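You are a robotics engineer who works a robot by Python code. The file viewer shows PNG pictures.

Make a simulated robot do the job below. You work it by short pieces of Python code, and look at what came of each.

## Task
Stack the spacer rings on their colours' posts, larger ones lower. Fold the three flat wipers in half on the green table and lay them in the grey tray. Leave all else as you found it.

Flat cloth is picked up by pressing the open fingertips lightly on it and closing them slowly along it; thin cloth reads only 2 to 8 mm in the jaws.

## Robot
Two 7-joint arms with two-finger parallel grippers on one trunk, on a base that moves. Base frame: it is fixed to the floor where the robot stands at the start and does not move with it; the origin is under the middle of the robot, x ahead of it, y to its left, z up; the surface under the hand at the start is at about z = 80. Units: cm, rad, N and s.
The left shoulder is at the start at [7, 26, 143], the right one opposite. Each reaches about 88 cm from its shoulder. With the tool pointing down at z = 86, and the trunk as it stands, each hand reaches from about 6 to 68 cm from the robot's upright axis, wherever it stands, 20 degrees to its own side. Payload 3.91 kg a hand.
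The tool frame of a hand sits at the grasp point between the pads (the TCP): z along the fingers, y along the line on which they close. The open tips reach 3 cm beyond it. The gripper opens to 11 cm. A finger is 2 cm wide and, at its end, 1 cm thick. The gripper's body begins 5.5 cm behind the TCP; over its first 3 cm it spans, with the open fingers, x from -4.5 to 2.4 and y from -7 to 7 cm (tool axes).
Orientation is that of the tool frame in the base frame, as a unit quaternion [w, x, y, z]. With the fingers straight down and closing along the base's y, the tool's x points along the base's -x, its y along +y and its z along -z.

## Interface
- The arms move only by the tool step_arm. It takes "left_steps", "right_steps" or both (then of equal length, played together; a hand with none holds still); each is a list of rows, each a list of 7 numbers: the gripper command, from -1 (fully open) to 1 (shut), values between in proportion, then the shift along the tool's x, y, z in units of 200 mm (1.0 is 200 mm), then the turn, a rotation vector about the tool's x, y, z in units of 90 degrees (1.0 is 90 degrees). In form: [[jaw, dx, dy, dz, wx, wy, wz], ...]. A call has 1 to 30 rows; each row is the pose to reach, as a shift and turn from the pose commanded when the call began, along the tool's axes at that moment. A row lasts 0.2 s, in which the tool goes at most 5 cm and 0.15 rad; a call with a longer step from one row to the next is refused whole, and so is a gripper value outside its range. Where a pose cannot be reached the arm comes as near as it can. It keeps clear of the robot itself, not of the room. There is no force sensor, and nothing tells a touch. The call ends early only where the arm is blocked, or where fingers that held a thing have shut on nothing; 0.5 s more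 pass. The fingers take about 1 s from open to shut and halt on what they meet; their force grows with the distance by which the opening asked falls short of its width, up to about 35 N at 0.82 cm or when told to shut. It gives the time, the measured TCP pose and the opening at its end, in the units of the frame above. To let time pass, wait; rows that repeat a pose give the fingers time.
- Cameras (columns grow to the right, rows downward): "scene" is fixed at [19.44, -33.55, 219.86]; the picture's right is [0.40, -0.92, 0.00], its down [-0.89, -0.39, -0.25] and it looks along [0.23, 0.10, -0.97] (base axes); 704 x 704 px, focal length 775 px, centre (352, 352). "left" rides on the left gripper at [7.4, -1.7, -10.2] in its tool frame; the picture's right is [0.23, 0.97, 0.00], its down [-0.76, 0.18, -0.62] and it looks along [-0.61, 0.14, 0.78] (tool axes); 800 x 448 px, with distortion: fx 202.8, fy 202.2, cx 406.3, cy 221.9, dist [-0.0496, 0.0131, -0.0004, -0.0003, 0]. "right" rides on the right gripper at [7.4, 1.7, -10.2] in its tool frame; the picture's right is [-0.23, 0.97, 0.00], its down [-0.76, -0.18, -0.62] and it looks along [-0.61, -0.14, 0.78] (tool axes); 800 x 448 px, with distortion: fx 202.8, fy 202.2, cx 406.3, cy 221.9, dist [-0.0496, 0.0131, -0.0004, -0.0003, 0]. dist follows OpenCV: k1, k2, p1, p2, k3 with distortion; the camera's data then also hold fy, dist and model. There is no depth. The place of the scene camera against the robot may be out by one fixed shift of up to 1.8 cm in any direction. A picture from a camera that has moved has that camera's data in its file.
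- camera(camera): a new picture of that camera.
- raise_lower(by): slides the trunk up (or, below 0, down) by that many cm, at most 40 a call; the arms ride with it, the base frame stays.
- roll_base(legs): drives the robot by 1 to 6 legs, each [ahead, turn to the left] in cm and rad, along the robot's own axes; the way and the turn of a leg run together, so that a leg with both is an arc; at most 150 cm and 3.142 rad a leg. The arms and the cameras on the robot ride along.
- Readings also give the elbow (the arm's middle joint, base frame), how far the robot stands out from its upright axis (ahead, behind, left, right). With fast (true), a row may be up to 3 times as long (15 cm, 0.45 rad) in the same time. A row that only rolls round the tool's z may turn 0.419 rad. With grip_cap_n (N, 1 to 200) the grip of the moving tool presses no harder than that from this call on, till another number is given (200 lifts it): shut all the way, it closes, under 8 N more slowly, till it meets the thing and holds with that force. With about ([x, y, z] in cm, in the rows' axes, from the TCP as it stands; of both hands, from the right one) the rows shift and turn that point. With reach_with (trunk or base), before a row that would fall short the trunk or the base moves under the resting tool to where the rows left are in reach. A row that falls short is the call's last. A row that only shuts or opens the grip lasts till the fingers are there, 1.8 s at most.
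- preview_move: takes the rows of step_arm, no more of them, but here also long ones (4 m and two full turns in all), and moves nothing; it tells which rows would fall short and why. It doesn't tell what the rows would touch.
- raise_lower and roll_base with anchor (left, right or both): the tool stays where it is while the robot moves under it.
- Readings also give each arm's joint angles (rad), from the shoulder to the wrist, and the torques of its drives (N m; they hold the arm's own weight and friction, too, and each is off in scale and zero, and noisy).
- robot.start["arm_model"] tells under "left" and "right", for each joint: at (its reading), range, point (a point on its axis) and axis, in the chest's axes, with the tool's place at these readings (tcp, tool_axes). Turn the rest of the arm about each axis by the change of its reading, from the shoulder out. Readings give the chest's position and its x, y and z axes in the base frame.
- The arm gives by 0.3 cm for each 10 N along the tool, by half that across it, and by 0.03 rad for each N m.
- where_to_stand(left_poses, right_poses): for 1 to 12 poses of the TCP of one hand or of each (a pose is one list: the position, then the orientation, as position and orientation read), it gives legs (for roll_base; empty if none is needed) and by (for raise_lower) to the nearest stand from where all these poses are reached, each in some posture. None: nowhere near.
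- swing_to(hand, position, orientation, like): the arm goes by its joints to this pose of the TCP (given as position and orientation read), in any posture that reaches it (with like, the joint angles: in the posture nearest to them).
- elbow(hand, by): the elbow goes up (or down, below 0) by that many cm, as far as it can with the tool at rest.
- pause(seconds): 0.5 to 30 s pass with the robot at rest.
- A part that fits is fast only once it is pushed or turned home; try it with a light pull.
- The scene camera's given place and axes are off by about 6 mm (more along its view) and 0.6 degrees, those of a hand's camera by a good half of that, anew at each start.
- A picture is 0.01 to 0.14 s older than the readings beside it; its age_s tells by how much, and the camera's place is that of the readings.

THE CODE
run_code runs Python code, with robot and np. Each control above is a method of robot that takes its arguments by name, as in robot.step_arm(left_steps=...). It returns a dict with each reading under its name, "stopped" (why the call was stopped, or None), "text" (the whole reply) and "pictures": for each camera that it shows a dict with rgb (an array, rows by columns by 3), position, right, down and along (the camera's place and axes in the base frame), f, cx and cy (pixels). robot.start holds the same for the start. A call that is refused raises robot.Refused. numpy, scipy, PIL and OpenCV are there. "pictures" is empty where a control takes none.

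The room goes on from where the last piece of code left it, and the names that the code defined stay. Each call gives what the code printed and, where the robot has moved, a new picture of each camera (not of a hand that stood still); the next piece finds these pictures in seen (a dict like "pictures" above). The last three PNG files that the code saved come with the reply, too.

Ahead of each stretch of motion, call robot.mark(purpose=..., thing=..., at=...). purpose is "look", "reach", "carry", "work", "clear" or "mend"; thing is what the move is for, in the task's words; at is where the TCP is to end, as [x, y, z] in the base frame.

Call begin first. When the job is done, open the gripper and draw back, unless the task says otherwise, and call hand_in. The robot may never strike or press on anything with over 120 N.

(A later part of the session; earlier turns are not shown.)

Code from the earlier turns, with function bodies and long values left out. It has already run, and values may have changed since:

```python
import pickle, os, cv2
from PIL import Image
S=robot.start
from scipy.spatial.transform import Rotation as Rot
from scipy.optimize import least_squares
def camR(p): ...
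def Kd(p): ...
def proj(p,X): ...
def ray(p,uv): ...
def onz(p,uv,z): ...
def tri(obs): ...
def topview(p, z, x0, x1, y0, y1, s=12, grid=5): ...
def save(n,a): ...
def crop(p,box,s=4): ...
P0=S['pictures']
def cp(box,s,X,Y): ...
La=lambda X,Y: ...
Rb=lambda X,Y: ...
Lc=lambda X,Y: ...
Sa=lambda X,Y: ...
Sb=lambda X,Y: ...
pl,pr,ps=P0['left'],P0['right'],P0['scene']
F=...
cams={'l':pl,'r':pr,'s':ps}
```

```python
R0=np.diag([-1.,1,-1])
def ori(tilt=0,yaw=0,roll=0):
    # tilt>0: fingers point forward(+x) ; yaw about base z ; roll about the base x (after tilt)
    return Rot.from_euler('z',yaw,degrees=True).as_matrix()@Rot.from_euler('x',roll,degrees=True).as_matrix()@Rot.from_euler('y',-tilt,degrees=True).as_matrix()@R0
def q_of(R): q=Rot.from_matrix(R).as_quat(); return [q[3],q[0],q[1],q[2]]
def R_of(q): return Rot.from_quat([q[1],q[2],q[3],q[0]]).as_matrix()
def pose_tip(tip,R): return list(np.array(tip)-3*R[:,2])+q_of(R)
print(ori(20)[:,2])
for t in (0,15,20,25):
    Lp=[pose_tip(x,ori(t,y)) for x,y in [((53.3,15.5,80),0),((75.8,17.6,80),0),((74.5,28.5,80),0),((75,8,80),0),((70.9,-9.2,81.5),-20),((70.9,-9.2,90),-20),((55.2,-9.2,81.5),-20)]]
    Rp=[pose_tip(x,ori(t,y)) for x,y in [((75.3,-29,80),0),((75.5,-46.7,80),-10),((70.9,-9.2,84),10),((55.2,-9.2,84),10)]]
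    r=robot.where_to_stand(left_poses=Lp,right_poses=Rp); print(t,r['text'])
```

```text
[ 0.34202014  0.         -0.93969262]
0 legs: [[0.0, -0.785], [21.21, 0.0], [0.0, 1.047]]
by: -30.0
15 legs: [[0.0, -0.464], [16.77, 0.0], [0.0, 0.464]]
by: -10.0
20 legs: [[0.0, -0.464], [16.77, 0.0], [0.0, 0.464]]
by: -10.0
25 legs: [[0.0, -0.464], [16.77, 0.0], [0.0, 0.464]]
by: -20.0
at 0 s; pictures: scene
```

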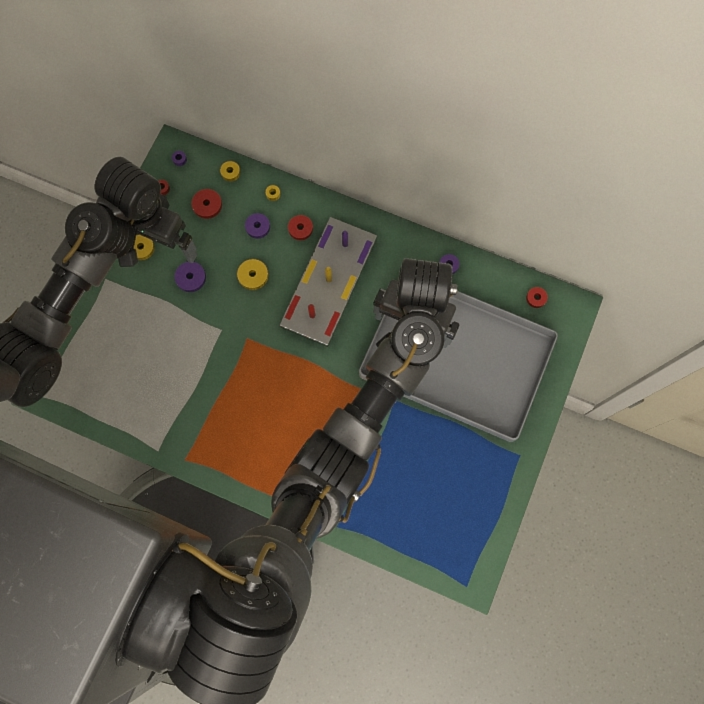

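```python
AM=S['arm_model']
def fk(h,q,full=False):
    m=AM[h]; R=np.eye(3); t=np.zeros(3); pts=[]
    for i in range(7):
        a=np.array(m['axis'][i]);a=a/np.linalg.norm(a);p=np.array(m['point'][i])
        pts.append(R@p+t)
        Ri=Rot.from_rotvec(a*(q[i]-m['at'][i])).as_matrix()
        t=R@(p-Ri@p)+t; R=R@Ri
    T=R@np.array(m['tcp'])+t; O=R@np.array(m['tool_axes']).T
    return (T,O,np.array(pts)) if full else (T,O)
def ik(h,tcp,Rw,base=(0,0,0),cz=143,q0=None,marg=0.08):
    Rb_=Rot.from_euler('z',base[2]).as_matrix(); c=np.array([base[0],base[1],cz])
    T=Rb_.T@(np.array(tcp)-c); O=Rb_.T@Rw
    rg=np.array(AM[h]['range']); q0=np.array(AM[h]['at'] if q0 is None else q0)
    def f(q):
        t,o=fk(h,q); return np.r_[t-T,20*Rot.from_matrix(o@O.T).as_rotvec(),0.05*(q-q0)]
    r=least_squares(f,np.clip(q0,rg[:,0]+marg+1e-3,rg[:,1]-marg-1e-3),bounds=(rg[:,0]+marg,rg[:,1]-marg),max_nfev=60)
    return r.x,np.linalg.norm(r.fun[:6])
for h in('left','right'):
    T,O,pts=fk(h,AM[h]['at'],True); print(np.linalg.norm(np.diff(pts,axis=0),axis=1))
tg={'left':[((53.3,15.5,80),0),((75.8,17.6,80),0),((74.5,28.5,80),0),((75,8,80),-10),((70.9,-9.2,81.5),-25),((70.9,-9.2,90),-25),((55.2,-9.2,81.5),-25)],
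'right':[((75.3,-29,80),0),((75.5,-46.7,80),-15),((70.9,-9.2,84),15),((55.2,-9.2,84),15)]}
for base,cz,t in [((0,0,0),123,20),((0,0,0),118,25),((0,0,-0.2),123,20),((5,0,0),123,20),((8,0,0),128,20),((8,0,0),123,20),((7,-1,-0.15),128,20),((10,0,0),128,15),((15,-7.5,0),133,15)]:
    out=[]
    for h in tg:
        for x,y in tg[h]:
            R=ori(t,y); q,e=ik(h,np.array(x)-3*R[:,2],R,base,cz); out.append('%.1f/%.2f'%(e,q[3]))
    print(base,cz,t,out)
```

```text
[ 7.24       11.35952904 26.66347877 23.41069414  7.75562377  5.50001818]
[ 7.24       11.35518384 26.66248488 23.41053823  7.74722531  5.5       ]
(0, 0, 0) 123 20 ['0.0/1.88', '0.0/0.81', '0.0/0.95', '0.0/0.71', '1.1/0.44', '0.6/0.46', '0.0/1.42', '0.0/0.87', '0.0/0.55', '0.0/1.12', '0.0/1.81']
(0, 0, 0) 118 25 ['0.0/2.01', '0.0/1.05', '0.0/1.16', '0.0/0.98', '0.0/0.72', '0.0/0.70', '0.0/1.57', '0.0/1.09', '0.0/0.87', '0.0/1.28', '0.0/1.94']
(0, 0, -0.2) 123 20 ['0.0/2.05', '0.0/1.17', '0.0/1.25', '0.0/1.12', '0.0/0.98', '0.0/1.14', '0.0/1.64', '0.6/0.18', '2.7/0.18', '0.0/0.70', '0.0/1.59']
(5, 0, 0) 123 20 ['0.0/2.03', '0.0/1.15', '0.0/1.26', '0.0/1.08', '0.0/0.85', '0.0/0.77', '0.0/1.59', '0.0/1.19', '0.0/0.98', '0.0/1.37', '0.0/1.98']
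(8, 0, 0) 128 20 ['0.0/2.01', '0.0/1.20', '0.0/1.29', '0.0/1.13', '0.0/0.95', '0.0/1.01', '0.0/1.58', '0.0/1.23', '0.0/1.03', '0.0/1.42', '0.0/1.98']
(8, 0, 0) 123 20 ['0.0/2.12', '0.0/1.31', '0.0/1.40', '0.0/1.25', '0.0/1.06', '2.0/1.32', '0.0/1.68', '0.0/1.34', '0.0/1.16', '0.0/1.51', '0.3/2.08']
(7, -1, -0.15) 128 20 ['0.0/2.10', '0.0/1.35', '0.0/1.41', '0.0/1.30', '0.0/1.18', '0.0/1.35', '0.0/1.72', '0.0/0.95', '0.0/0.72', '0.0/1.16', '0.0/1.80']
(10, 0, 0) 128 15 ['0.0/2.03', '0.0/1.22', '0.0/1.31', '0.0/1.15', '0.0/0.92', '2.0/1.26', '0.0/1.58', '0.0/1.25', '0.0/1.05', '0.0/1.43', '0.0/1.99']
(15, -7.5, 0) 133 15 ['0.0/2.07', '0.0/1.35', '0.0/1.36', '0.0/1.34', '0.0/1.28', '0.0/1.48', '0.0/1.78', '0.0/1.35', '0.0/1.28', '0.0/1.41', '0.0/1.89']
at 0 s; pictures: none, as the robot has not moved
```

```python
for base,cz,t in [((0,0,0),120,22),((0,0,0),118,25),((3,0,0),123,20),((5,0,0),125,20),((8,0,0),130,20),((10,0,0),133,20)]:
    out=[]
    for h in tg:
        for x,y in tg[h]:
            R=ori(t,y); q,e=ik(h,np.array(x)-3*R[:,2],R,base,cz); el=fk(h,q,True)[2][3]+[base[0],base[1],cz]
            out.append('%.1f/%.2f/(%d,%d)'%(e,q[3],el[0],el[2]))
    print(base,cz,t,out)
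    R=ori(t,-25);print(np.round(ik('left',np.array((70.9,-9.2,90))-3*R[:,2],R,base,cz)[0],2))
save('a.png',crop(ps,(0,380,400,704),3))
```

```text
(0, 0, 0) 120 22 ['0.0/1.95/(20,84)', '0.0/0.94/(37,97)', '0.0/1.06/(35,95)', '0.0/0.86/(37,98)', '0.3/0.46/(39,106)', '0.1/0.46/(41,112)', '0.0/1.50/(26,89)', '0.0/0.99/(36,96)', '0.0/0.73/(37,100)', '0.0/1.20/(34,95)', '0.0/1.88/(22,87)']
[ 1.27 -0.32 -0.55  0.46 -0.99 -1.11  1.14]
(0, 0, 0) 118 25 ['0.0/2.01/(20,82)', '0.0/1.05/(36,94)', '0.0/1.16/(35,92)', '0.0/0.98/(36,95)', '0.0/0.72/(38,100)', '0.0/0.70/(40,106)', '0.0/1.57/(26,87)', '0.0/1.09/(35,93)', '0.0/0.87/(36,96)', '0.0/1.28/(34,92)', '0.0/1.94/(22,84)']
[ 1.15 -0.32 -0.37  0.7  -0.93 -1.33  1.01]
(3, 0, 0) 123 20 ['0.0/1.97/(20,86)', '0.0/1.03/(37,97)', '0.0/1.14/(36,95)', '0.0/0.96/(38,98)', '0.0/0.65/(40,104)', '0.0/0.67/(42,109)', '0.0/1.53/(27,91)', '0.0/1.07/(37,96)', '0.0/0.84/(38,100)', '0.0/1.28/(35,95)', '0.0/1.92/(22,88)']
[ 1.11 -0.32 -0.44  0.67 -1.   -1.31  1.11]
(5, 0, 0) 125 20 ['0.0/1.99/(19,87)', '0.0/1.11/(37,97)', '0.0/1.21/(36,95)', '0.0/1.03/(38,98)', '0.0/0.81/(39,102)', '0.0/0.82/(43,107)', '0.0/1.55/(28,92)', '0.0/1.14/(37,96)', '0.0/0.93/(38,99)', '0.0/1.34/(35,95)', '0.0/1.95/(22,89)']
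[ 0.98 -0.32 -0.4   0.82 -0.99 -1.41  1.08]
(8, 0, 0) 130 20 ['0.0/1.96/(19,92)', '0.0/1.14/(37,99)', '0.0/1.24/(36,98)', '0.0/1.07/(38,100)', '0.0/0.88/(39,104)', '0.0/1.07/(40,105)', '0.0/1.54/(29,95)', '0.0/1.18/(37,99)', '0.0/0.97/(38,102)', '0.0/1.38/(35,98)', '0.0/1.94/(21,93)']
[ 0.74 -0.32 -0.44  1.07 -0.53 -1.5   0.65]
(10, 0, 0) 133 20 ['0.0/1.93/(20,95)', '0.0/1.15/(37,101)', '0.0/1.24/(35,100)', '0.0/1.08/(38,102)', '0.0/0.89/(39,105)', '0.0/1.15/(39,105)', '0.0/1.52/(29,98)', '0.0/1.19/(36,100)', '0.0/0.98/(38,103)', '0.0/1.40/(35,100)', '0.0/1.92/(21,95)']
[ 0.62 -0.32 -0.53  1.15 -0.11 -1.49  0.3 ]
at 0 s; pictures: a.png
```

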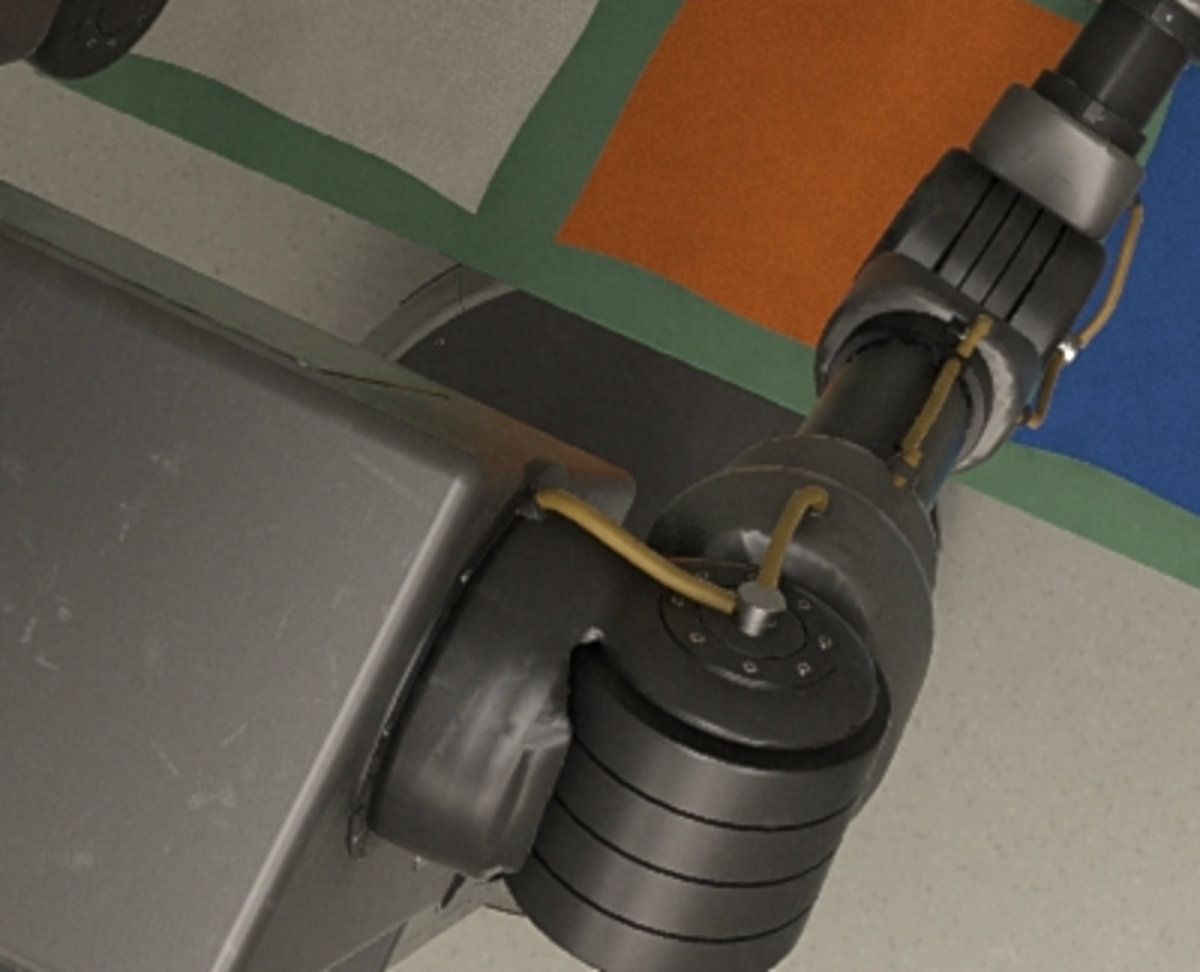

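```python
a=cp((0,380),3,465,470);b=cp((0,380),3,635,478)
for zt in(150,153,156):
    A=onz(ps,a,zt)[0]
    zb=min(np.arange(90,150,.5),key=lambda z:np.linalg.norm(onz(ps,b,z)[0][:2]-A[:2])); print(A,onz(ps,b,zb))
tg={'left':[(53.3,15.5,80.3),(55,27,80.3),(75.8,17.6,80.3),(74.5,28.5,80.3),(75,8,80.3),(70.9,-9.2,81.5),(70.9,-9.2,90),(55.2,-9.2,81.5),(55.2,-9.2,90)],
'right':[(75.3,-29,80.3),(75.5,-46.7,80.3),(70.9,-9.2,84),(55.2,-9.2,84),(55.2,-9.2,90)]}
for base,cz,t,y in [((10,-.75,-.15),133,20,0),((10,-.75,-.15),135,20,-10),((10,-.5,-.1),133,20,0),((12,-.9,-.15),136,20,0)]:
    print(base,cz)
    for h in tg:
        for x in tg[h]:
            R=ori(t,y); q,e=ik(h,np.array(x)-3*R[:,2],R,base,cz); el=fk(h,q,True)[2][3]+[base[0],base[1],cz]
            print('  ',h,x,'%.1f'%e,np.round(q,2),np.round(el[2]))
```

```text
[ 13.51943266 -17.24111601 150.        ] [[ 13.64564567 -17.22261974 122.        ]]
[ 13.77367976 -17.94146889 153.        ] [[ 13.88248827 -17.88999682 126.        ]]
[ 14.02792685 -18.64182176 156.        ] [[ 14.1489362  -18.64079603 130.5       ]]
(10, -0.75, -0.15) 133
   left (53.3, 15.5, 80.3) 0.0 [-0.13  0.26 -0.38  2.05  0.01 -1.54  0.59] 96.0
   left (55, 27, 80.3) 0.0 [-0.14 -0.15  0.38  2.04 -0.13 -1.51 -0.13] 95.0
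   left (75.8, 17.6, 80.3) 0.0 [ 0.38  0.06 -0.05  1.36 -0.03 -1.39  0.22] 99.0
   left (74.5, 28.5, 80.3) 0.0 [ 0.33  0.08  0.28  1.42 -0.19 -1.41  0.04] 98.0
   left (75, 8, 80.3) 0.0 [ 0.43  0.01 -0.31  1.29  0.09 -1.39  0.36] 100.0
   left (70.9, -9.2, 81.5) 0.0 [ 0.56 -0.19 -0.68  1.08  0.26 -1.39  0.58] 103.0
   left (70.9, -9.2, 90) 0.0 [ 0.61 -0.15 -0.68  1.31  0.15 -1.65  0.68] 104.0
   left (55.2, -9.2, 81.5) 0.0 [ 0.39  0.01 -1.07  1.6   0.2  -1.65  1.01] 99.0
   left (55.2, -9.2, 90) 0.0 [ 0.4  -0.05 -0.92  1.79 -0.05 -1.9   1.11] 99.0
   right (75.3, -29, 80.3) 0.0 [ 0.61 -0.01 -0.16  0.99 -0.24 -1.23  0.25] 104.0
   right (75.5, -46.7, 80.3) 0.0 [ 0.74  0.17  0.14  0.7  -0.34 -1.1  -0.03] 108.0
   right (70.9, -9.2, 84) 0.0 [ 0.55 -0.16 -0.57  1.18 -0.14 -1.42  0.59] 103.0
   right (55.2, -9.2, 84) 0.0 [ 0.23 -0.   -0.68  1.77 -0.39 -1.66  0.92] 97.0
   right (55.2, -9.2, 90) 0.0 [ 0.2  -0.14 -0.51  1.9  -0.53 -1.85  0.86] 97.0
(10, -0.75, -0.15) 135
   left (53.3, 15.5, 80.3) 0.0 [-0.19  0.11 -0.19  2.   -0.06 -1.44  0.25] 97.0
   left (55, 27, 80.3) 0.0 [-0.05 -0.29  0.63  1.97 -0.34 -1.48 -0.37] 98.0
   left (75.8, 17.6, 80.3) 0.0 [ 0.38  0.03  0.05  1.29 -0.17 -1.32  0.08] 101.0
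   left (74.5, 28.5, 80.3) 0.0 [ 0.35  0.07  0.38  1.33 -0.34 -1.35 -0.07] 101.0
   left (75, 8, 80.3) 0.0 [ 0.41 -0.02 -0.21  1.24 -0.03 -1.31  0.21] 102.0
   left (70.9, -9.2, 81.5) 0.0 [ 0.52 -0.19 -0.6   1.06  0.18 -1.3   0.43] 104.0
   left (70.9, -9.2, 90) 0.0 [ 0.56 -0.16 -0.6   1.31  0.09 -1.56  0.51] 105.0
   left (55.2, -9.2, 81.5) 0.0 [ 0.33  0.01 -1.02  1.57  0.22 -1.54  0.78] 100.0
   left (55.2, -9.2, 90) 0.0 [ 0.35 -0.03 -0.88  1.78 -0.05 -1.8   0.91] 100.0
   right (75.3, -29, 80.3) 0.0 [ 0.62 -0.02 -0.25  0.91 -0.1  -1.17  0.36] 106.0
   right (75.5, -46.7, 80.3) 0.0 [ 0.74  0.16  0.06  0.64 -0.22 -1.03  0.09] 110.0
   right (70.9, -9.2, 84) 0.0 [ 0.57 -0.17 -0.66  1.09 -0.   -1.38  0.71] 105.0
   right (55.2, -9.2, 84) 0.0 [ 0.29  0.05 -0.83  1.7  -0.25 -1.64  1.11] 99.0
   right (55.2, -9.2, 90) 0.0 [ 0.25 -0.06 -0.65  1.84 -0.45 -1.83  1.11] 99.0
(10, -0.5, -0.1) 133
   left (53.3, 15.5, 80.3) 0.0 [-0.08  0.25 -0.44  2.01  0.01 -1.54  0.59] 96.0
   left (55, 27, 80.3) 0.0 [-0.13 -0.1   0.28  2.01 -0.14 -1.51 -0.06] 95.0
   left (75.8, 17.6, 80.3) 0.0 [ 0.42  0.03 -0.11  1.3  -0.03 -1.37  0.23] 100.0
   left (74.5, 28.5, 80.3) 0.0 [ 0.37  0.07  0.2   1.37 -0.18 -1.39  0.06] 99.0
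   left (75, 8, 80.3) 0.0 [ 0.47 -0.03 -0.35  1.22  0.1  -1.36  0.36] 101.0
   left (70.9, -9.2, 81.5) 0.0 [ 0.59 -0.25 -0.69  0.99  0.26 -1.35  0.57] 104.0
   left (70.9, -9.2, 90) 0.0 [ 0.63 -0.21 -0.7   1.24  0.16 -1.61  0.66] 105.0
   left (55.2, -9.2, 81.5) 0.0 [ 0.4  -0.04 -1.1   1.54  0.22 -1.63  0.97] 99.0
   left (55.2, -9.2, 90) 0.0 [ 0.42 -0.08 -0.96  1.74 -0.03 -1.88  1.08] 100.0
   right (75.3, -29, 80.3) 0.0 [ 0.56  0.03 -0.1   1.06 -0.27 -1.26  0.26] 103.0
   right (75.5, -46.7, 80.3) 0.0 [ 0.68  0.21  0.2   0.79 -0.39 -1.15 -0.  ] 106.0
   right (70.9, -9.2, 84) 0.0 [ 0.52 -0.12 -0.53  1.26 -0.17 -1.45  0.61] 102.0
   right (55.2, -9.2, 84) 0.0 [ 0.2   0.02 -0.62  1.82 -0.41 -1.67  0.93] 96.0
   right (55.2, -9.2, 90) 0.0 [ 0.18 -0.12 -0.46  1.95 -0.54 -1.87  0.86] 97.0
(12, -0.9, -0.15) 136
   left (53.3, 15.5, 80.3) 0.0 [-0.15  0.33 -0.51  2.    0.16 -1.44  0.58] 100.0
   left (55, 27, 80.3) 0.0 [-0.2  -0.16  0.42  1.99 -0.25 -1.41 -0.05] 99.0
   left (75.8, 17.6, 80.3) 0.0 [ 0.32  0.06 -0.06  1.35 -0.02 -1.32  0.22] 101.0
   left (74.5, 28.5, 80.3) 0.0 [ 0.27  0.08  0.28  1.41 -0.2  -1.34  0.06] 101.0
   left (75, 8, 80.3) 0.0 [ 0.38  0.01 -0.33  1.28  0.12 -1.32  0.36] 102.0
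   left (70.9, -9.2, 81.5) 0.0 [ 0.51 -0.18 -0.71  1.06  0.3  -1.33  0.58] 105.0
   left (70.9, -9.2, 90) 0.0 [ 0.55 -0.13 -0.73  1.33  0.18 -1.6   0.7 ] 106.0
   left (55.2, -9.2, 81.5) 0.0 [ 0.36  0.02 -1.16  1.56  0.3  -1.59  1.  ] 101.0
   left (55.2, -9.2, 90) 0.0 [ 0.38 -0.   -1.    1.78 -0.02 -1.84  1.16] 101.0
   right (75.3, -29, 80.3) 0.0 [ 0.55 -0.   -0.18  1.   -0.22 -1.18  0.24] 105.0
   right (75.5, -46.7, 80.3) 0.0 [ 0.68  0.17  0.14  0.72 -0.34 -1.06 -0.03] 109.0
   right (70.9, -9.2, 84) 0.0 [ 0.5  -0.14 -0.62  1.19 -0.1  -1.37  0.59] 105.0
   right (55.2, -9.2, 84) 0.0 [ 0.22  0.07 -0.8   1.76 -0.29 -1.58  0.95] 100.0
   right (55.2, -9.2, 90) 0.0 [ 0.17 -0.06 -0.6   1.89 -0.51 -1.78  0.94] 99.0
at 0 s; pictures: none, as the robot has not moved
```

```python
from scipy.ndimage import map_coordinates, gaussian_filter1d
def samp(img,uv):
    return np.stack([map_coordinates(img[...,c],[uv[...,1],uv[...,0]],order=1,mode='nearest') for c in range(3)],-1)
def edge_pts(p,uv,nrm,w=3.0,thr=4):
    img=p['rgb'].astype(float); ts=np.arange(-w-1,w+1.01,.25)
    pts=uv[:,None,:]+ts[None,:,None]*nrm[:,None,:]
    tan=np.stack([-nrm[:,1],nrm[:,0]],1)[:,None,:]
    v=(samp(img,pts)+samp(img,pts+.6*tan)+samp(img,pts-.6*tan))/3
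    g=np.linalg.norm(gaussian_filter1d(v,2.5,axis=1,order=1,mode='nearest'),axis=2)*4
    g2=g*(np.abs(ts)<=w)*np.exp(-.5*(ts/(1.3*w))**2); k=np.clip(g2.argmax(1),1,len(ts)-2); i=np.arange(len(uv))
    a,b,c=g[i,k-1],g[i,k],g[i,k+1]; d=np.clip(.5*(a-c)/np.minimum(a-2*b+c,-1e-6),-1,1)
    t=ts[k]+d*.25
    ok=(b>thr)&(np.abs(t)<w-.1)&(uv[:,0]>2)&(uv[:,1]>2)&(uv[:,0]<img.shape[1]-3)&(uv[:,1]<img.shape[0]-3)
    return uv+t[:,None]*nrm,ok,b
def circ(c,r,th): return np.stack([c[0]+r*np.cos(th),c[1]+r*np.sin(th),np.full(len(th),c[2])],1)
def circ_edges(p,c,r,w,n=48,th=None):
    th=np.linspace(0,2*np.pi,n,endpoint=False) if th is None else th
    uv=proj(p,circ(c,r,th)); t=proj(p,circ(c,r,th+.01))-uv; t/=np.linalg.norm(t,axis=1,keepdims=True)
    nrm=np.stack([t[:,1],-t[:,0]],1); e,ok,b=edge_pts(p,uv,nrm,w)
    return e[ok],nrm[ok]
def circ_res(p,c,r,e,nrm):
    X=onz(p,e,c[2]); th=np.arctan2(X[:,1]-c[1],X[:,0]-c[0])
    return ((e-proj(p,circ(c,r,th)))*nrm).sum(1)
def fit_ring(p,c,R,rh=0.66,ws=(4,2.5,1.5,1.5),use=(1,1)):
    c=np.array(c,float); x=np.r_[c[:2],R,rh]; x0=x.copy()
    for w in ws:
        cc=np.r_[x[:2],c[2]]
        Eo=circ_edges(p,cc,x[2],w,64); Eh=circ_edges(p,cc,x[3],min(w,3),32)
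        def f(x):
            cc=np.r_[x[:2],c[2]]; o=[(x[2:]-x0[2:])*2]
            if use[0] and len(Eo[0]): o.append(circ_res(p,cc,x[2],*Eo))
            if use[1] and len(Eh[0]): o.append(circ_res(p,cc,x[3],*Eh))
            return np.concatenate(o)
        r=least_squares(f,x,loss='cauchy',f_scale=.4); x=r.x
    cc=np.r_[x[:2],c[2]]
    return dict(c=cc,R=x[2],rh=x[3],uv=proj(p,cc)[0],n=int((np.abs(r.fun)<.5).sum()),med=float(np.median(np.abs(r.fun))))
RAD={'1':2.87,'2':2.37,'3':1.88,'4':1.38}
ZT=81.05
FIT={}
F['R3']=dict(s=Sb(815,362)); F['P4']=dict(s=Sa(314,228))
for k in ['P1','P2','P3','P4','Y1','Y2','Y3','Y4','R1','R2','R3','R4']:
    for c,uv in F[k].items():
        r=fit_ring(cams[c],onz(cams[c],uv,ZT)[0],RAD[k[1]],ws=(2.5,1.5,1.5)); FIT[k,c]=r
        print(k,c,np.round(r['c'],2),'R %.2f rh %.2f n %d med %.2f'%(r['R'],r['rh'],r['n'],r['med']),np.round(r['uv']-uv,2))
```

```text
P1 l [53.06 15.64 81.05] R 2.89 rh 0.69 n 98 med 0.08 [0.03 0.32]
P1 s [53.16 14.83 81.05] R 2.87 rh 0.65 n 95 med 0.07 [-0.03  0.15]
P2 l [67.73  8.37 81.05] R 2.39 rh 0.67 n 81 med 0.11 [0.11 0.13]
P2 r [67.69  8.35 81.05] R 2.39 rh 0.68 n 98 med 0.08 [0.01 0.27]
P2 s [67.72  7.57 81.05] R 2.38 rh 0.64 n 97 med 0.07 [0.27 0.26]
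P3 l [ 75.44 -28.96  81.05] R 1.91 rh 0.68 n 97 med 0.08 [0.65 0.1 ]
P3 s [ 75.19 -29.34  81.05] R 1.89 rh 0.64 n 75 med 0.09 [-0.11  0.22]
P4 s [74.52 27.93 81.05] R 1.37 rh 0.63 n 98 med 0.08 [0.23 0.09]
Y1 l [58.32  4.87 81.05] R 2.90 rh 0.69 n 98 med 0.08 [0.15 0.3 ]
Y1 r [58.31  4.81 81.05] R 2.89 rh 0.69 n 98 med 0.08 [-0.42  0.42]
Y1 s [58.35  4.15 81.05] R 2.91 rh 0.65 n 98 med 0.08 [0.2  0.51]
Y2 l [54.66 27.03 81.05] R 2.40 rh 0.69 n 98 med 0.05 [-0.09  0.1 ]
Y2 s [54.78 26.14 81.05] R 2.39 rh 0.64 n 68 med 0.06 [0.09 0.2 ]
Y3 r [76.1  18.44 81.05] R 1.91 rh 0.68 n 98 med 0.08 [-0.07 -0.11]
Y3 s [76.05 17.46 81.05] R 1.91 rh 0.64 n 98 med 0.06 [0.14 0.19]
Y4 r [75.19  8.61 81.05] R 1.40 rh 0.68 n 98 med 0.06 [-0.    0.28]
Y4 s [75.19  7.77 81.05] R 1.41 rh 0.65 n 96 med 0.07 [ 0.22 -0.01]
R1 l [67.93 19.47 81.05] R 2.88 rh 0.67 n 98 med 0.05 [0.03 0.06]
R1 s [67.95 18.61 81.05] R 2.89 rh 0.64 n 98 med 0.05 [0.11 0.12]
R2 r [70.67  0.51 81.05] R 2.38 rh 0.69 n 98 med 0.05 [0.02 0.19]
R2 s [70.7  -0.2  81.05] R 2.40 rh 0.64 n 98 med 0.07 [0.12 0.05]
R3 s [ 75.65 -47.01  81.05] R 1.90 rh 0.64 n 97 med 0.07 [0.26 0.15]
R4 l [67.49 29.11 81.05] R 1.39 rh 0.67 n 98 med 0.06 [-0.06  0.3 ]
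R4 s [67.57 28.18 81.05] R 1.38 rh 0.61 n 72 med 0.10 [-0.46 -0.06]
at 0 s; pictures: none, as the robot has not moved
```

```python
import time
LAST=dict(S); CMD={}; JAW={'left':-1.,'right':-1.}; SHOTS=[]
def meas(h): return np.array(LAST[h+'_position'],float),R_of(LAST[h+'_orientation'])
def upd(r):
    for k,v in r.items():
        if k not in('pictures',): LAST[k]=v
def resync(*hs):
    for h in hs or ('left','right'): CMD[h]=meas(h)
def status():
    for h in('left','right'):
        p,R=meas(h); print(h,'tip',np.round(p+3*R[:,2],2),'w',LAST[h+'_width'],'elb',LAST[h+'_elbow'],'q',LAST[h+'_joint angles'])
    print('chest',LAST['chest position'],'base',LAST['robot x, y, heading'],'t',LAST['clock'],'stopped',LAST['stopped'])
def shot(c,tag=''):
    r=robot.camera(camera=c); p=dict(r['pictures'][c]); p['cam']=c; p['tag']=tag
    if c!='scene':
        if c+'_position' in r: upd({k:v for k,v in r.items() if k not in('stopped',)})
        p['tcp'],p['Rt']=meas(c); p['w']=LAST[c+'_width']
    SHOTS.append(p); return p
for c in('left','right'):
    p=P0[c]; p['cam']=c;p['tag']='start';p['tcp'],p['Rt']=meas(c);p['w']=11.; SHOTS.append(p)
ps['cam']='scene'
robot.mark(purpose='reach',thing='spacer rings',at=[65,13,95.2])
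r=robot.roll_base(legs=[[10,-0.1]]); upd(r); print(r['text']); 
if not r['stopped']:
    r=robot.raise_lower(by=-9,anchor='both'); upd(r); print(r['text'])
resync(); status()
l1=shot('left','stand'); r1=shot('right','stand'); s1=shot('scene','stand')
```

```text
clock: 1.8
left_position: [64.74, 13.06, 95.3]
left_orientation: [0.002, 0.053, 0.999, 0.001]
left_width: 11.0
left_joint angles: [0.356, -0.063, -0.113, 1.489, -0.08, -1.848, 0.197]
left_joint torques: [23.74, -2.14, -0.12, 4.76, -0.01, -0.07, -0.07]
left_elbow: [35.1, 20.4, 108.7]
right_position: [63.63, -33.71, 96.15]
right_orientation: [0.0, 0.051, 0.999, 0.0]
right_width: 11.0
right_joint angles: [0.469, -0.028, 0.204, 1.351, -0.463, -1.836, 0.279]
right_joint torques: [17.46, -0.72, 0.0, 6.87, 0.05, -0.1, -0.22]
right_elbow: [34.0, -28.6, 110.6]
trunk travel left (down, up): [-94.0, 0.0]
robot x, y, heading: [10.24, -0.71, -0.096]
stands out: [62.0, 28.0, 32.0, 35.0]
chest position: [9.71, -0.44, 142.99]
chest axes: [[0.995, -0.0994, 0.0014], [0.0994, 0.995, -0.0002], [-0.0014, 0.0003, 1.0]]
clock: 2.5
left_position: [64.77, 13.05, 95.26]
left_orientation: [0.002, 0.053, 0.999, 0.001]
left_width: 11.0
left_joint angles: [0.356, -0.063, -0.113, 1.489, -0.08, -1.848, 0.197]
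left_joint torques: [23.95, -1.93, -0.51, 5.28, -0.03, -0.04, -0.01]
left_elbow: [35.1, 20.4, 108.7]
left hand out of reach, approached as far as the arm can: row 1
right_position: [63.66, -33.71, 96.11]
right_orientation: [0.0, 0.051, 0.999, 0.0]
right_width: 11.0
right_joint angles: [0.469, -0.03, 0.204, 1.353, -0.463, -1.836, 0.279]
right_joint torques: [17.93, -0.06, -0.17, 6.88, 0.09, 0.04, -0.17]
right_elbow: [34.0, -28.6, 110.6]
trunk travel left (down, up): [-93.9, 0.1]
robot x, y, heading: [10.22, -0.71, -0.096]
stands out: [62.0, 28.0, 32.0, 35.0]
chest position: [9.78, -0.44, 142.99]
chest axes: [[0.995, -0.0995, 0.0008], [0.0995, 0.995, -0.0002], [-0.0007, 0.0002, 1.0]]
left tip [64.78 13.06 92.26] w 11.0 elb [35.1, 20.4, 108.7] q [0.356, -0.063, -0.113, 1.489, -0.08, -1.848, 0.197]
right tip [ 63.66 -33.71  93.11] w 11.0 elb [34.0, -28.6, 110.6] q [0.469, -0.03, 0.204, 1.353, -0.463, -1.836, 0.279]
chest [9.78, -0.44, 142.99] base [10.22, -0.71, -0.096] t 2.5 stopped None
at 2 s; pictures: scene, right, left
```

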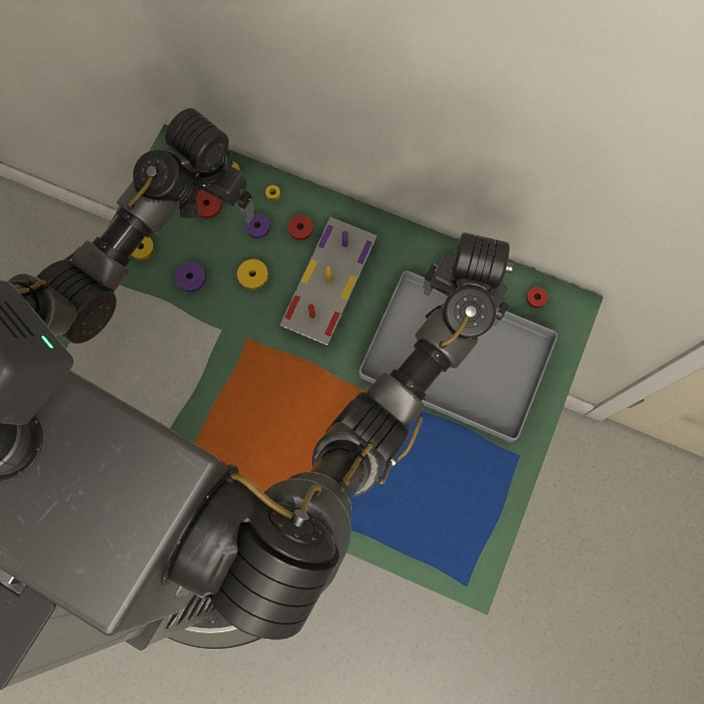

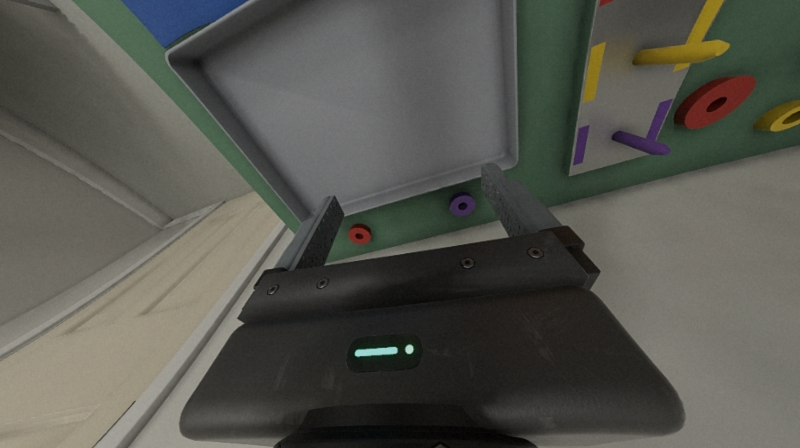

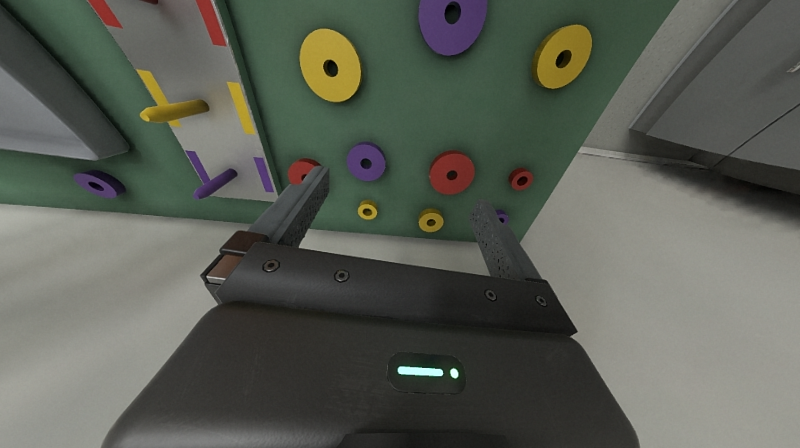

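```python
CAL={'left':np.zeros(6),'right':np.zeros(6),'scene':np.zeros(6)}
def cc(p,cal=None):
    c=CAL[p['cam']] if cal is None else cal
    R=camR(p); U,_,Vt=np.linalg.svd(R); R=U@Vt
    q=dict(p); q['position']=np.array(p['position'])+R.T@c[:3]
    R2=Rot.from_rotvec(c[3:]).as_matrix()@R
    q['right'],q['down'],q['along']=R2; return q
RAD={'1':2.9,'2':2.4,'3':1.9,'4':1.4}
RING={}
for (k,c),r in FIT.items():
    if c!='s': RING[k]=r['c'][:2].copy()
for (k,c),r in FIT.items():
    if k not in RING: RING[k]=r['c'][:2]+[0,.65]
ZP=81.25
MARK={}
for n,x in zip('RYP',(55.22,63.0,70.8)):
    MARK[n+'l']=np.array([x,-5.02]); MARK[n+'r']=np.array([x,-13.25])
def fit_rect(p,c,hx=2.46,hy=.6,ws=(3,2,1.5)):
    x=np.array([c[0],c[1],hx,hy,0.]); x0=x.copy(); z=c[2]
    t=np.linspace(-.85,.85,12); t2=np.linspace(-.55,.55,6)
    a=np.r_[t,t,np.ones(6),-np.ones(6)]; b=np.r_[np.ones(12),-np.ones(12),t2,t2]
    da=np.r_[np.ones(24),np.zeros(12)]*.01; db=np.r_[np.zeros(24),np.ones(12)]*.01
    def P(x,a,b):
        u=a*x[2];v=b*x[3]; return np.stack([x[0]+u*np.cos(x[4])-v*np.sin(x[4]),x[1]+u*np.sin(x[4])+v*np.cos(x[4]),np.full(len(a),z)],1)
    for w in ws:
        uv=proj(p,P(x,a,b)); tt=proj(p,P(x,a+da,b+db))-uv; tt/=np.linalg.norm(tt,axis=1,keepdims=True); n=np.stack([tt[:,1],-tt[:,0]],1)
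        e,ok,_=edge_pts(p,uv,n,w)
        f=lambda x:np.r_[(((e-proj(p,P(x,a,b)))*n).sum(1))[ok],(x[2:]-x0[2:])*[8,8,20]]
        r=least_squares(f,x,loss='cauchy',f_scale=.4); x=r.x
    return dict(c=np.r_[x[:2],z],x=x,uv=proj(p,np.r_[x[:2],z])[0],n=int((np.abs(r.fun[:-3])<.4).sum()),med=float(np.median(np.abs(r.fun))))
OBS=[]
def inview(p,X,m=8):
    c=camR(p)@(np.array(X)-p['position']); uv=proj(p,X)[0]
    return c[2]>0 and np.hypot(c[0],c[1])/c[2]<2.6 and m<uv[0]<p['rgb'].shape[1]-m and m<uv[1]<p['rgb'].shape[0]-m
ONTABLE=set(RING)
def detect(p,verbose=True,rings=True):
    q=cc(p); got=[]
    OBS[:]=[o for o in OBS if o[0] is not p]
    for k in (sorted(ONTABLE) if rings else []):
        X=np.r_[RING[k],ZT]
        if not inview(q,X): continue
        try: r=fit_ring(q,X,RAD[k[1]],.68)
        except Exception as e: continue
        ok=r['n']>=78 and r['med']<.16 and abs(r['R']-RAD[k[1]])<.08 and abs(r['rh']-.67)<.07
        if ok: OBS.append((p,k,r['uv'])); got.append('%s(%+.2f,%+.2f,R%+.2f)'%(k,*(r['c'][:2]-RING[k]),r['R']-RAD[k[1]]))
    for k in MARK:
        X=np.r_[MARK[k],ZP]
        if not inview(q,X): continue
        r=fit_rect(q,X)
        if r['n']>=31 and abs(r['x'][2]-2.46)<.1 and abs(r['x'][3]-.6)<.08: OBS.append((p,k,r['uv'])); got.append('%s(%+.2f,%+.2f)'%(k,*(r['c'][:2]-MARK[k])))
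    if verbose: print(p['cam'],p['tag'],' '.join(got))
ps['tag']='start'
CAL['scene'][:3]=camR(ps)@np.array([0,.6,0])
for p in [P0['left'],P0['right'],ps,l1,r1,s1]: detect(p)
def BA(verbose=True,zprior=None):
    global ZT,ZP
    keys=sorted({o[1] for o in OBS}); ims=[]
    for o in OBS:
        if not any(o[0] is i for i in ims): ims.append(o[0])
    G=[(p,[keys.index(o[1]) for o in OBS if o[0] is p],np.array([o[2] for o in OBS if o[0] is p])) for p in ims]
    isr=np.array([k in RING for k in keys])
    x0=np.r_[CAL['left'],CAL['right'],CAL['scene'],ZT,ZP,np.concatenate([RING[k] if k in RING else MARK[k] for k in keys]),np.zeros(6*len(ims))]
    nk=len(keys); off={'left':0,'right':6,'scene':12}
    def f(x,split=False):
        Pn=np.c_[x[20:20+2*nk].reshape(-1,2),np.where(isr,x[18],x[19])]; D=x[20+2*nk:].reshape(-1,6); out=[]
        for (p,idx,uv),d in zip(G,D):
            o=off[p['cam']]; out.append((proj(cc(p,x[o:o+6]+(d if p['cam']!='scene' else 0)),Pn[idx])-uv).ravel()/.15)
        if split: return out
        pri=np.r_[x[:18]/np.r_[[.2]*3,[.005]*3,[.2]*3,[.005]*3,[1.2]*3,[.01]*3],(D/np.r_[[.04]*3,[.0012]*3]).ravel()]
        return np.concatenate(out+[pri]+[np.atleast_1d(e(x)) for e in EXTRA])
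    r=least_squares(f,x0,loss='soft_l1',f_scale=2,x_scale='jac'); x=r.x
    CAL['left'],CAL['right'],CAL['scene']=x[:6],x[6:12],x[12:18]; ZT,ZP=x[18:20]
    for k,v in zip(keys,x[20:20+2*nk].reshape(-1,2)): (RING if k in RING else MARK)[k]=v
    sd=np.sqrt(np.diag(np.linalg.inv(r.jac.T@r.jac)))
    if verbose:
        for c in CAL: print(c,np.round(CAL[c],4),'sd',np.round(sd[off[c]:off[c]+6],3))
        print('ZT %.2f ZP %.2f sd %.2f; xy sd'%(ZT,ZP,sd[18]),np.round(sd[20:22],2))
        print('rms',[(p['cam'][0]+p['tag'],round(float(np.sqrt(np.mean(e**2))*.15),2)) for (p,_,_),e in zip(G,f(x,True))])
        print({k:np.round(v,2).tolist() for k,v in {**RING,**MARK}.items()})
EXTRA=[]
BA()
for p in [P0['left'],P0['right'],ps,l1,r1,s1]: detect(p)
BA()
```

```text
left start P1(-0.00,-0.00,R-0.01) P2(+0.04,+0.02,R-0.01) P3(-0.00,+0.01,R+0.01) R1(-0.00,-0.00,R-0.02) Y1(+0.01,+0.07,R-0.00) Y2(-0.00,-0.00,R+0.00) Rl(-0.01,-0.05) Yl(+0.02,+0.02) Yr(+0.01,-0.03)
right start P2(-0.00,+0.00,R-0.01) R2(+0.00,+0.00,R-0.02) Y1(-0.00,+0.00,R-0.01) Y3(-0.00,+0.00,R+0.01) Y4(+0.00,+0.00,R+0.00) Rr(+0.09,+0.03) Yl(-0.09,+0.13)
scene start P1(+0.10,-0.21,R-0.03) P2(+0.03,-0.18,R-0.02) R1(+0.02,-0.26,R-0.01) R2(+0.03,-0.11,R-0.00) R3(-0.00,-0.05,R+0.00) Y1(+0.04,-0.06,R+0.01) Y3(-0.05,-0.38,R+0.01) Y4(-0.00,-0.24,R+0.01)
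left stand P2(+0.07,+0.06,R-0.01) P3(-0.02,+0.04,R+0.00) R1(+0.04,+0.04,R-0.01) R4(+0.05,+0.04,R-0.01) Y1(+0.02,+0.11,R+0.01) Y2(+0.02,+0.05,R-0.00) Y3(+0.02,-0.07,R+0.00) Y4(+0.08,+0.01,R+0.00) Yl(+0.02,+0.07) Pl(+0.02,+0.15)
right stand P3(-0.16,+0.29,R-0.02) R2(+0.10,+0.04,R-0.01) R3(+0.09,+0.21,R-0.04)
scene stand P1(+0.10,-0.21,R-0.03) P2(+0.02,-0.18,R-0.03) R2(+0.03,-0.11,R-0.01) R3(-0.00,-0.05,R+0.00) Y1(+0.04,-0.06,R+0.01) Y4(+0.00,-0.24,R+0.01) Yl(-0.03,+0.08)
left [-5.310e-02 -1.605e-01  1.519e-01  1.700e-03 -2.100e-03  1.000e-04] sd [0.175 0.173 0.164 0.003 0.002 0.002]
right [ 0.0341  0.1645 -0.1176 -0.002   0.0054  0.0041] sd [0.151 0.166 0.158 0.002 0.002 0.002]
scene [-1.068e-01 -2.879e-01 -7.497e-01  6.000e-04  2.600e-03  3.800e-03] sd [0.581 0.549 0.513 0.004 0.004 0.003]
ZT 80.85 ZP 81.12 sd 0.19; xy sd [0.18 0.18]
rms [('lstart', 0.02), ('rstart', 0.06), ('sstart', 0.03), ('lstand', 0.05), ('rstand', 0.02), ('sstand', 0.04)]
{'P1': [53.08, 15.65], 'P2': [67.76, 8.39], 'P3': [75.44, -28.79], 'Y1': [58.35, 4.9], 'Y2': [54.67, 27.05], 'Y3': [76.13, 18.38], 'Y4': [75.29, 8.62], 'R1': [67.96, 19.5], 'R2': [70.81, 0.57], 'R4': [67.52, 29.16], 'P4': [74.52, 28.58], 'R3': [75.96, -46.54], 'Rl': [55.22, -4.95], 'Rr': [55.35, -13.23], 'Yl': [63.01, -4.87], 'Yr': [62.99, -13.1], 'Pl': [70.79, -4.8], 'Pr': [70.8, -13.25]}
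left start P1(-0.01,-0.01,R-0.01) P2(-0.01,-0.01,R-0.01) P3(-0.00,-0.01,R-0.00) R1(-0.01,-0.02,R-0.01) Y1(-0.01,-0.01,R-0.01) Y2(-0.01,-0.02,R+0.00) Rl(-0.01,-0.01) Yr(-0.01,-0.01)
right start P2(-0.01,-0.02,R-0.01) R2(-0.02,-0.03,R-0.01) Y1(-0.00,-0.02,R-0.00) Y3(-0.01,-0.03,R+0.00) Y4(-0.02,-0.03,R+0.00) Rr(-0.02,-0.01) Yl(-0.05,-0.03)
scene start P1(-0.00,-0.00,R-0.01) P2(+0.00,-0.01,R-0.01) R1(-0.01,+0.01,R+0.01) R2(-0.00,+0.00,R+0.01) R3(-0.00,-0.00,R+0.02) Y1(-0.00,-0.00,R+0.03) Y3(-0.01,+0.00,R+0.03) Y4(+0.01,-0.00,R+0.02)
left stand P2(+0.01,+0.01,R-0.01) P3(+0.01,-0.01,R-0.01) R1(+0.01,+0.01,R-0.00) R4(+0.01,+0.02,R-0.01) Y1(-0.00,+0.01,R+0.00) Y2(+0.01,+0.02,R-0.00) Y3(+0.02,+0.01,R+0.00) Y4(+0.01,+0.01,R+0.00)
right stand P3(+0.03,+0.01,R+0.00) R2(+0.02,+0.04,R-0.00) R3(+0.04,+0.01,R-0.01) Yr(+0.16,-0.02)
scene stand P1(-0.00,-0.00,R-0.00) P2(-0.01,-0.01,R-0.01) R2(+0.00,+0.00,R+0.01) R3(-0.00,-0.00,R+0.01) Y1(+0.00,-0.00,R+0.03) Y4(+0.01,+0.00,R+0.02)
left [-0.0737 -0.0947  0.1493  0.0005 -0.0031  0.0012] sd [0.177 0.164 0.164 0.003 0.002 0.002]
right [ 0.0395  0.1041 -0.1115  0.0006  0.0048  0.0036] sd [0.152 0.159 0.157 0.002 0.002 0.002]
scene [-1.329e-01 -1.852e-01 -7.384e-01 -4.000e-04  2.300e-03  4.400e-03] sd [0.609 0.568 0.514 0.004 0.004 0.003]
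ZT 80.86 ZP 81.13 sd 0.19; xy sd [0.18 0.18]
rms [('lstart', 0.09), ('rstart', 0.03), ('sstart', 0.03), ('lstand', 0.02), ('rstand', 0.1), ('sstand', 0.03)]
{'P1': [53.11, 15.64], 'P2': [67.8, 8.4], 'P3': [75.52, -28.77], 'Y1': [58.39, 4.89], 'Y2': [54.68, 27.06], 'Y3': [76.16, 18.4], 'Y4': [75.33, 8.64], 'R1': [67.99, 19.51], 'R2': [70.83, 0.57], 'R4': [67.54, 29.18], 'P4': [74.52, 28.58], 'R3': [76.03, -46.53], 'Rl': [55.29, -4.99], 'Rr': [55.37, -13.22], 'Yl': [63.0, -4.88], 'Yr': [63.13, -13.16], 'Pl': [70.79, -4.8], 'Pr': [70.8, -13.25]}
at 2 s; pictures: none, as the robot has not moved
```

```python
from scipy.spatial.transform import Slerp
def jw(w): return float(np.clip(1-2*w/11.,-1,1))
def tip(h,cmd=True):
    p,R=CMD[h] if cmd else meas(h); return p+3*R[:,2]
def dense(pts,rad):
    # polyline with rounded corners -> dense points and the waypoint parameter of each
    pts=[np.array(p,float) for p in pts]; out=[pts[0]];U=[0.]; n=len(pts)
    rad=[rad]*n if np.isscalar(rad) else [0]+list(rad)+[0]
    for i in range(1,n):
        if i<n-1:
            la=np.linalg.norm(pts[i]-pts[i-1]);lb=np.linalg.norm(pts[i+1]-pts[i])
            fa=min(rad[i]/max(la,1e-6),.5 if i>1 else .8); fb=min(rad[i]/max(lb,1e-6),.5 if i<n-2 else .8)
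            A=pts[i]+(pts[i-1]-pts[i])*fa; B=pts[i]+(pts[i+1]-pts[i])*fb
        else: A=pts[i];fa=0
        s,u=out[-1],U[-1]
        for t in np.linspace(0,1,31)[1:]: out.append(s+(A-s)*t);U.append(u+(i-fa-u)*t)
        if i<n-1:
            for t in np.linspace(0,1,21)[1:]:
                out.append((1-t)**2*A+2*t*(1-t)*pts[i]+t*t*B);U.append(i-fa+(fa+fb)*t)
    return np.array(out),np.array(U)
def plan(h,wps,v=4.4,rad=3.,v0=1.5,v1=1.0,acc=1.3,n=None,wmax=.13):
    # wps: list of (tip xyz, R or None, opening cm or None); returns list of (tcp,R,jaw)
    Rs=[CMD[h][1]];J=[JAW[h]];pts=[tip(h)]
    for p,R,w in wps:
        pts.append(np.array(p,float));Rs.append(Rs[-1] if R is None else R);J.append(J[-1] if w is None else jw(w))
    D,U=dense(pts,rad); U=np.clip(U,0,len(pts)-1)
    sl=Slerp(np.arange(len(pts)),Rot.from_matrix(np.array(Rs))); RR=sl(U)
    ds=np.maximum(np.linalg.norm(np.diff(D,axis=0),axis=1),(RR[1:]*RR[:-1].inv()).magnitude()*v/wmax)+1e-9
    s=np.r_[0,np.cumsum(ds)]; sm=(s[1:]+s[:-1])/2
    vv=np.minimum(v,np.minimum(np.sqrt(v0**2+2*acc*sm),np.sqrt(v1**2+2*acc*(s[-1]-sm))))
    T=np.r_[0,np.cumsum(ds/vv)]; N=max(1,int(np.ceil(T[-1]))) if n is None else n
    ts=np.linspace(0,T[-1],N+1)[1:]; u=np.interp(ts,T,U); P=np.stack([np.interp(ts,T,D[:,k]) for k in range(3)],1)
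    Rm=sl(np.clip(u,0,len(pts)-1)).as_matrix()
    return [(P[i]-3*Rm[i][:,2],Rm[i],float(np.interp(u[i],np.arange(len(J)),J))) for i in range(N)]
def rows_of(h,tr):
    p0,Rz=CMD[h]
    return [[float(j)]+(Rz.T@(p-p0)/20).tolist()+(Rot.from_matrix(Rz.T@R).as_rotvec()/(np.pi/2)).tolist() for p,R,j in tr]
def hold(tr,n=1,w=None): 
    p,R,j=tr[-1]; return tr+[(p,R,j if w is None else jw(w))]*n
def here(h): return [(CMD[h][0],CMD[h][1],JAW[h])]
def go(left=None,right=None,preview=False,quiet=False,**kw):
    T={h:t for h,t in(('left',left),('right',right)) if t}; N=max(len(t) for t in T.values())
    T={h:hold(t,N-len(t)) for h,t in T.items()}
    if preview:
        r=robot.preview_move(**{h+'_steps':rows_of(h,t[:30]) for h,t in T.items()}); print(N,r['text']); return r
    for a in range(0,N,30):
        r=robot.step_arm(**{h+'_steps':rows_of(h,t[a:a+30]) for h,t in T.items()},**kw); upd(r)
        bad=r['stopped'] or 'out of reach' in r['text'] or 'short' in r['text']
        for h,t in T.items():
            p,R,j=t[a:a+30][-1]; CMD[h]=(p,R); JAW[h]=j
            pm,Rm=meas(h); e=pm+3*Rm[:,2]-tip(h)
            if not quiet or bad: print(h,N,'rows tip',np.round(pm+3*Rm[:,2],2),'err',np.round(e,2),'rot',np.round(Rot.from_matrix(Rm@R.T).as_rotvec(),3),'w',r[h+'_width'],'elb z',r[h+'_elbow'][2],'chest',r['chest position'][2],'t',r['clock'])
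        if bad:
            print('!!',r['text']); resync(*T); raise RuntimeError('stopped')
    return r
RT=ori(20,0)
tl=plan('left',[((*RING['R1'],93.0),RT,7.8)])
tr_=plan('right',[((70,-36,98),RT,6.0)])
go(tl,tr_,preview=True)
robot.mark(purpose='reach',thing='large red spacer ring',at=[67.0,19.5,86.8])
r=go(tl,tr_); print(r.keys(),r['pictures'].keys())
l2=shot('left','tilt'); r2=shot('right','tilt')
r=robot.raise_lower(by=-9); upd(r); resync(); status()
l3=shot('left','hovR1'); r3=shot('right','park')
for p in(l2,r2,l3,r3): detect(p)
BA()
```

```text
5 every row is in reach
left 5 rows tip [68.01 19.53 93.04] err [0.02 0.01 0.04] rot [0.002 0.005 0.   ] w 7.8 elb z 106.8 chest 142.99 t 3.8
right 5 rows tip [ 70.02 -36.01  98.  ] err [ 0.02 -0.01 -0.  ] rot [0.002 0.001 0.002] w 6.02 elb z 110.7 chest 142.99 t 3.8
dict_keys(['stopped', 'text', 'clock', 'left_position', 'left_orientation', 'left_width', 'left_joint angles', 'left_joint torques', 'left_elbow', 'right_position', 'right_orientation', 'right_width', 'right_joint angles', 'right_joint torques', 'right_elbow', "left joints allow a turn about the tool's z of", "right joints allow a turn about the tool's z of", 'trunk travel left (down, up)', 'robot x, y, heading', 'stands out', 'chest position', 'chest axes', 'pictures']) dict_keys([])
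left tip [68.06 19.5  84.03] w 7.8 elb [30.9, 25.0, 97.7] q [0.222, 0.044, -0.08, 1.681, -0.002, -1.56, 0.182]
right tip [ 70.07 -36.04  89.05] w 6.02 elb [34.2, -29.2, 101.7] q [0.478, -0.017, 0.272, 1.47, -0.538, -1.607, 0.175]
chest [9.85, -0.46, 133.9] base [10.22, -0.71, -0.096] t 5.5 stopped None
left tilt P2(+0.16,-0.06,R+0.02) P4(+0.26,+0.45,R-0.00) R1(+0.17,+0.03,R+0.02) R2(+0.18,-0.13,R+0.02) R4(+0.18,+0.11,R+0.01) Y3(+0.22,-0.00,R+0.01) Y4(+0.22,-0.07,R+0.02)
right tilt P3(+0.18,+0.08,R-0.01) R3(+0.22,+0.04,R+0.00)
left hovR1 P2(+0.24,-0.11,R+0.03) R1(+0.25,+0.07,R+0.04) R2(+0.28,-0.23,R+0.03) R4(+0.26,+0.22,R+0.01) Y3(+0.35,+0.03,R+0.03) Y4(+0.34,-0.11,R+0.03)
right park P3(+0.20,+0.08,R+0.01) R3(+0.21,+0.02,R-0.00)
left [-0.0332 -0.1809 -0.1828  0.0019 -0.0045  0.0027] sd [0.163 0.106 0.108 0.002 0.002 0.002]
right [ 7.260e-02  1.320e-01 -4.451e-01  3.000e-04  4.400e-03  5.100e-03] sd [0.15  0.118 0.113 0.002 0.002 0.002]
scene [-3.086e-01 -2.488e-01 -8.476e-01  3.000e-04  2.000e-03  6.200e-03] sd [0.577 0.529 0.373 0.004 0.004 0.002]
ZT 81.17 ZP 81.42 sd 0.13; xy sd [0.11 0.16]
rms [('lstart', 0.1), ('rstart', 0.04), ('sstart', 0.03), ('lstand', 0.03), ('rstand', 0.1), ('sstand', 0.03), ('ltilt', 0.02), ('rtilt', 0.02), ('lhovR1', 0.03), ('rpark', 0.02)]
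{'P1': [52.87, 15.64], 'P2': [67.55, 8.44], 'P3': [75.33, -28.65], 'Y1': [58.16, 4.93], 'Y2': [54.42, 27.02], 'Y3': [75.88, 18.43], 'Y4': [75.06, 8.69], 'R1': [67.72, 19.54], 'R2': [70.59, 0.63], 'R4': [67.26, 29.18], 'P4': [74.26, 28.95], 'R3': [75.88, -46.38], 'Rl': [55.08, -4.93], 'Rr': [55.17, -13.16], 'Yl': [62.78, -4.81], 'Yr': [62.93, -13.08], 'Pl': [70.79, -4.8], 'Pr': [70.8, -13.25]}
at 5 s; pictures: scene, right, left
```

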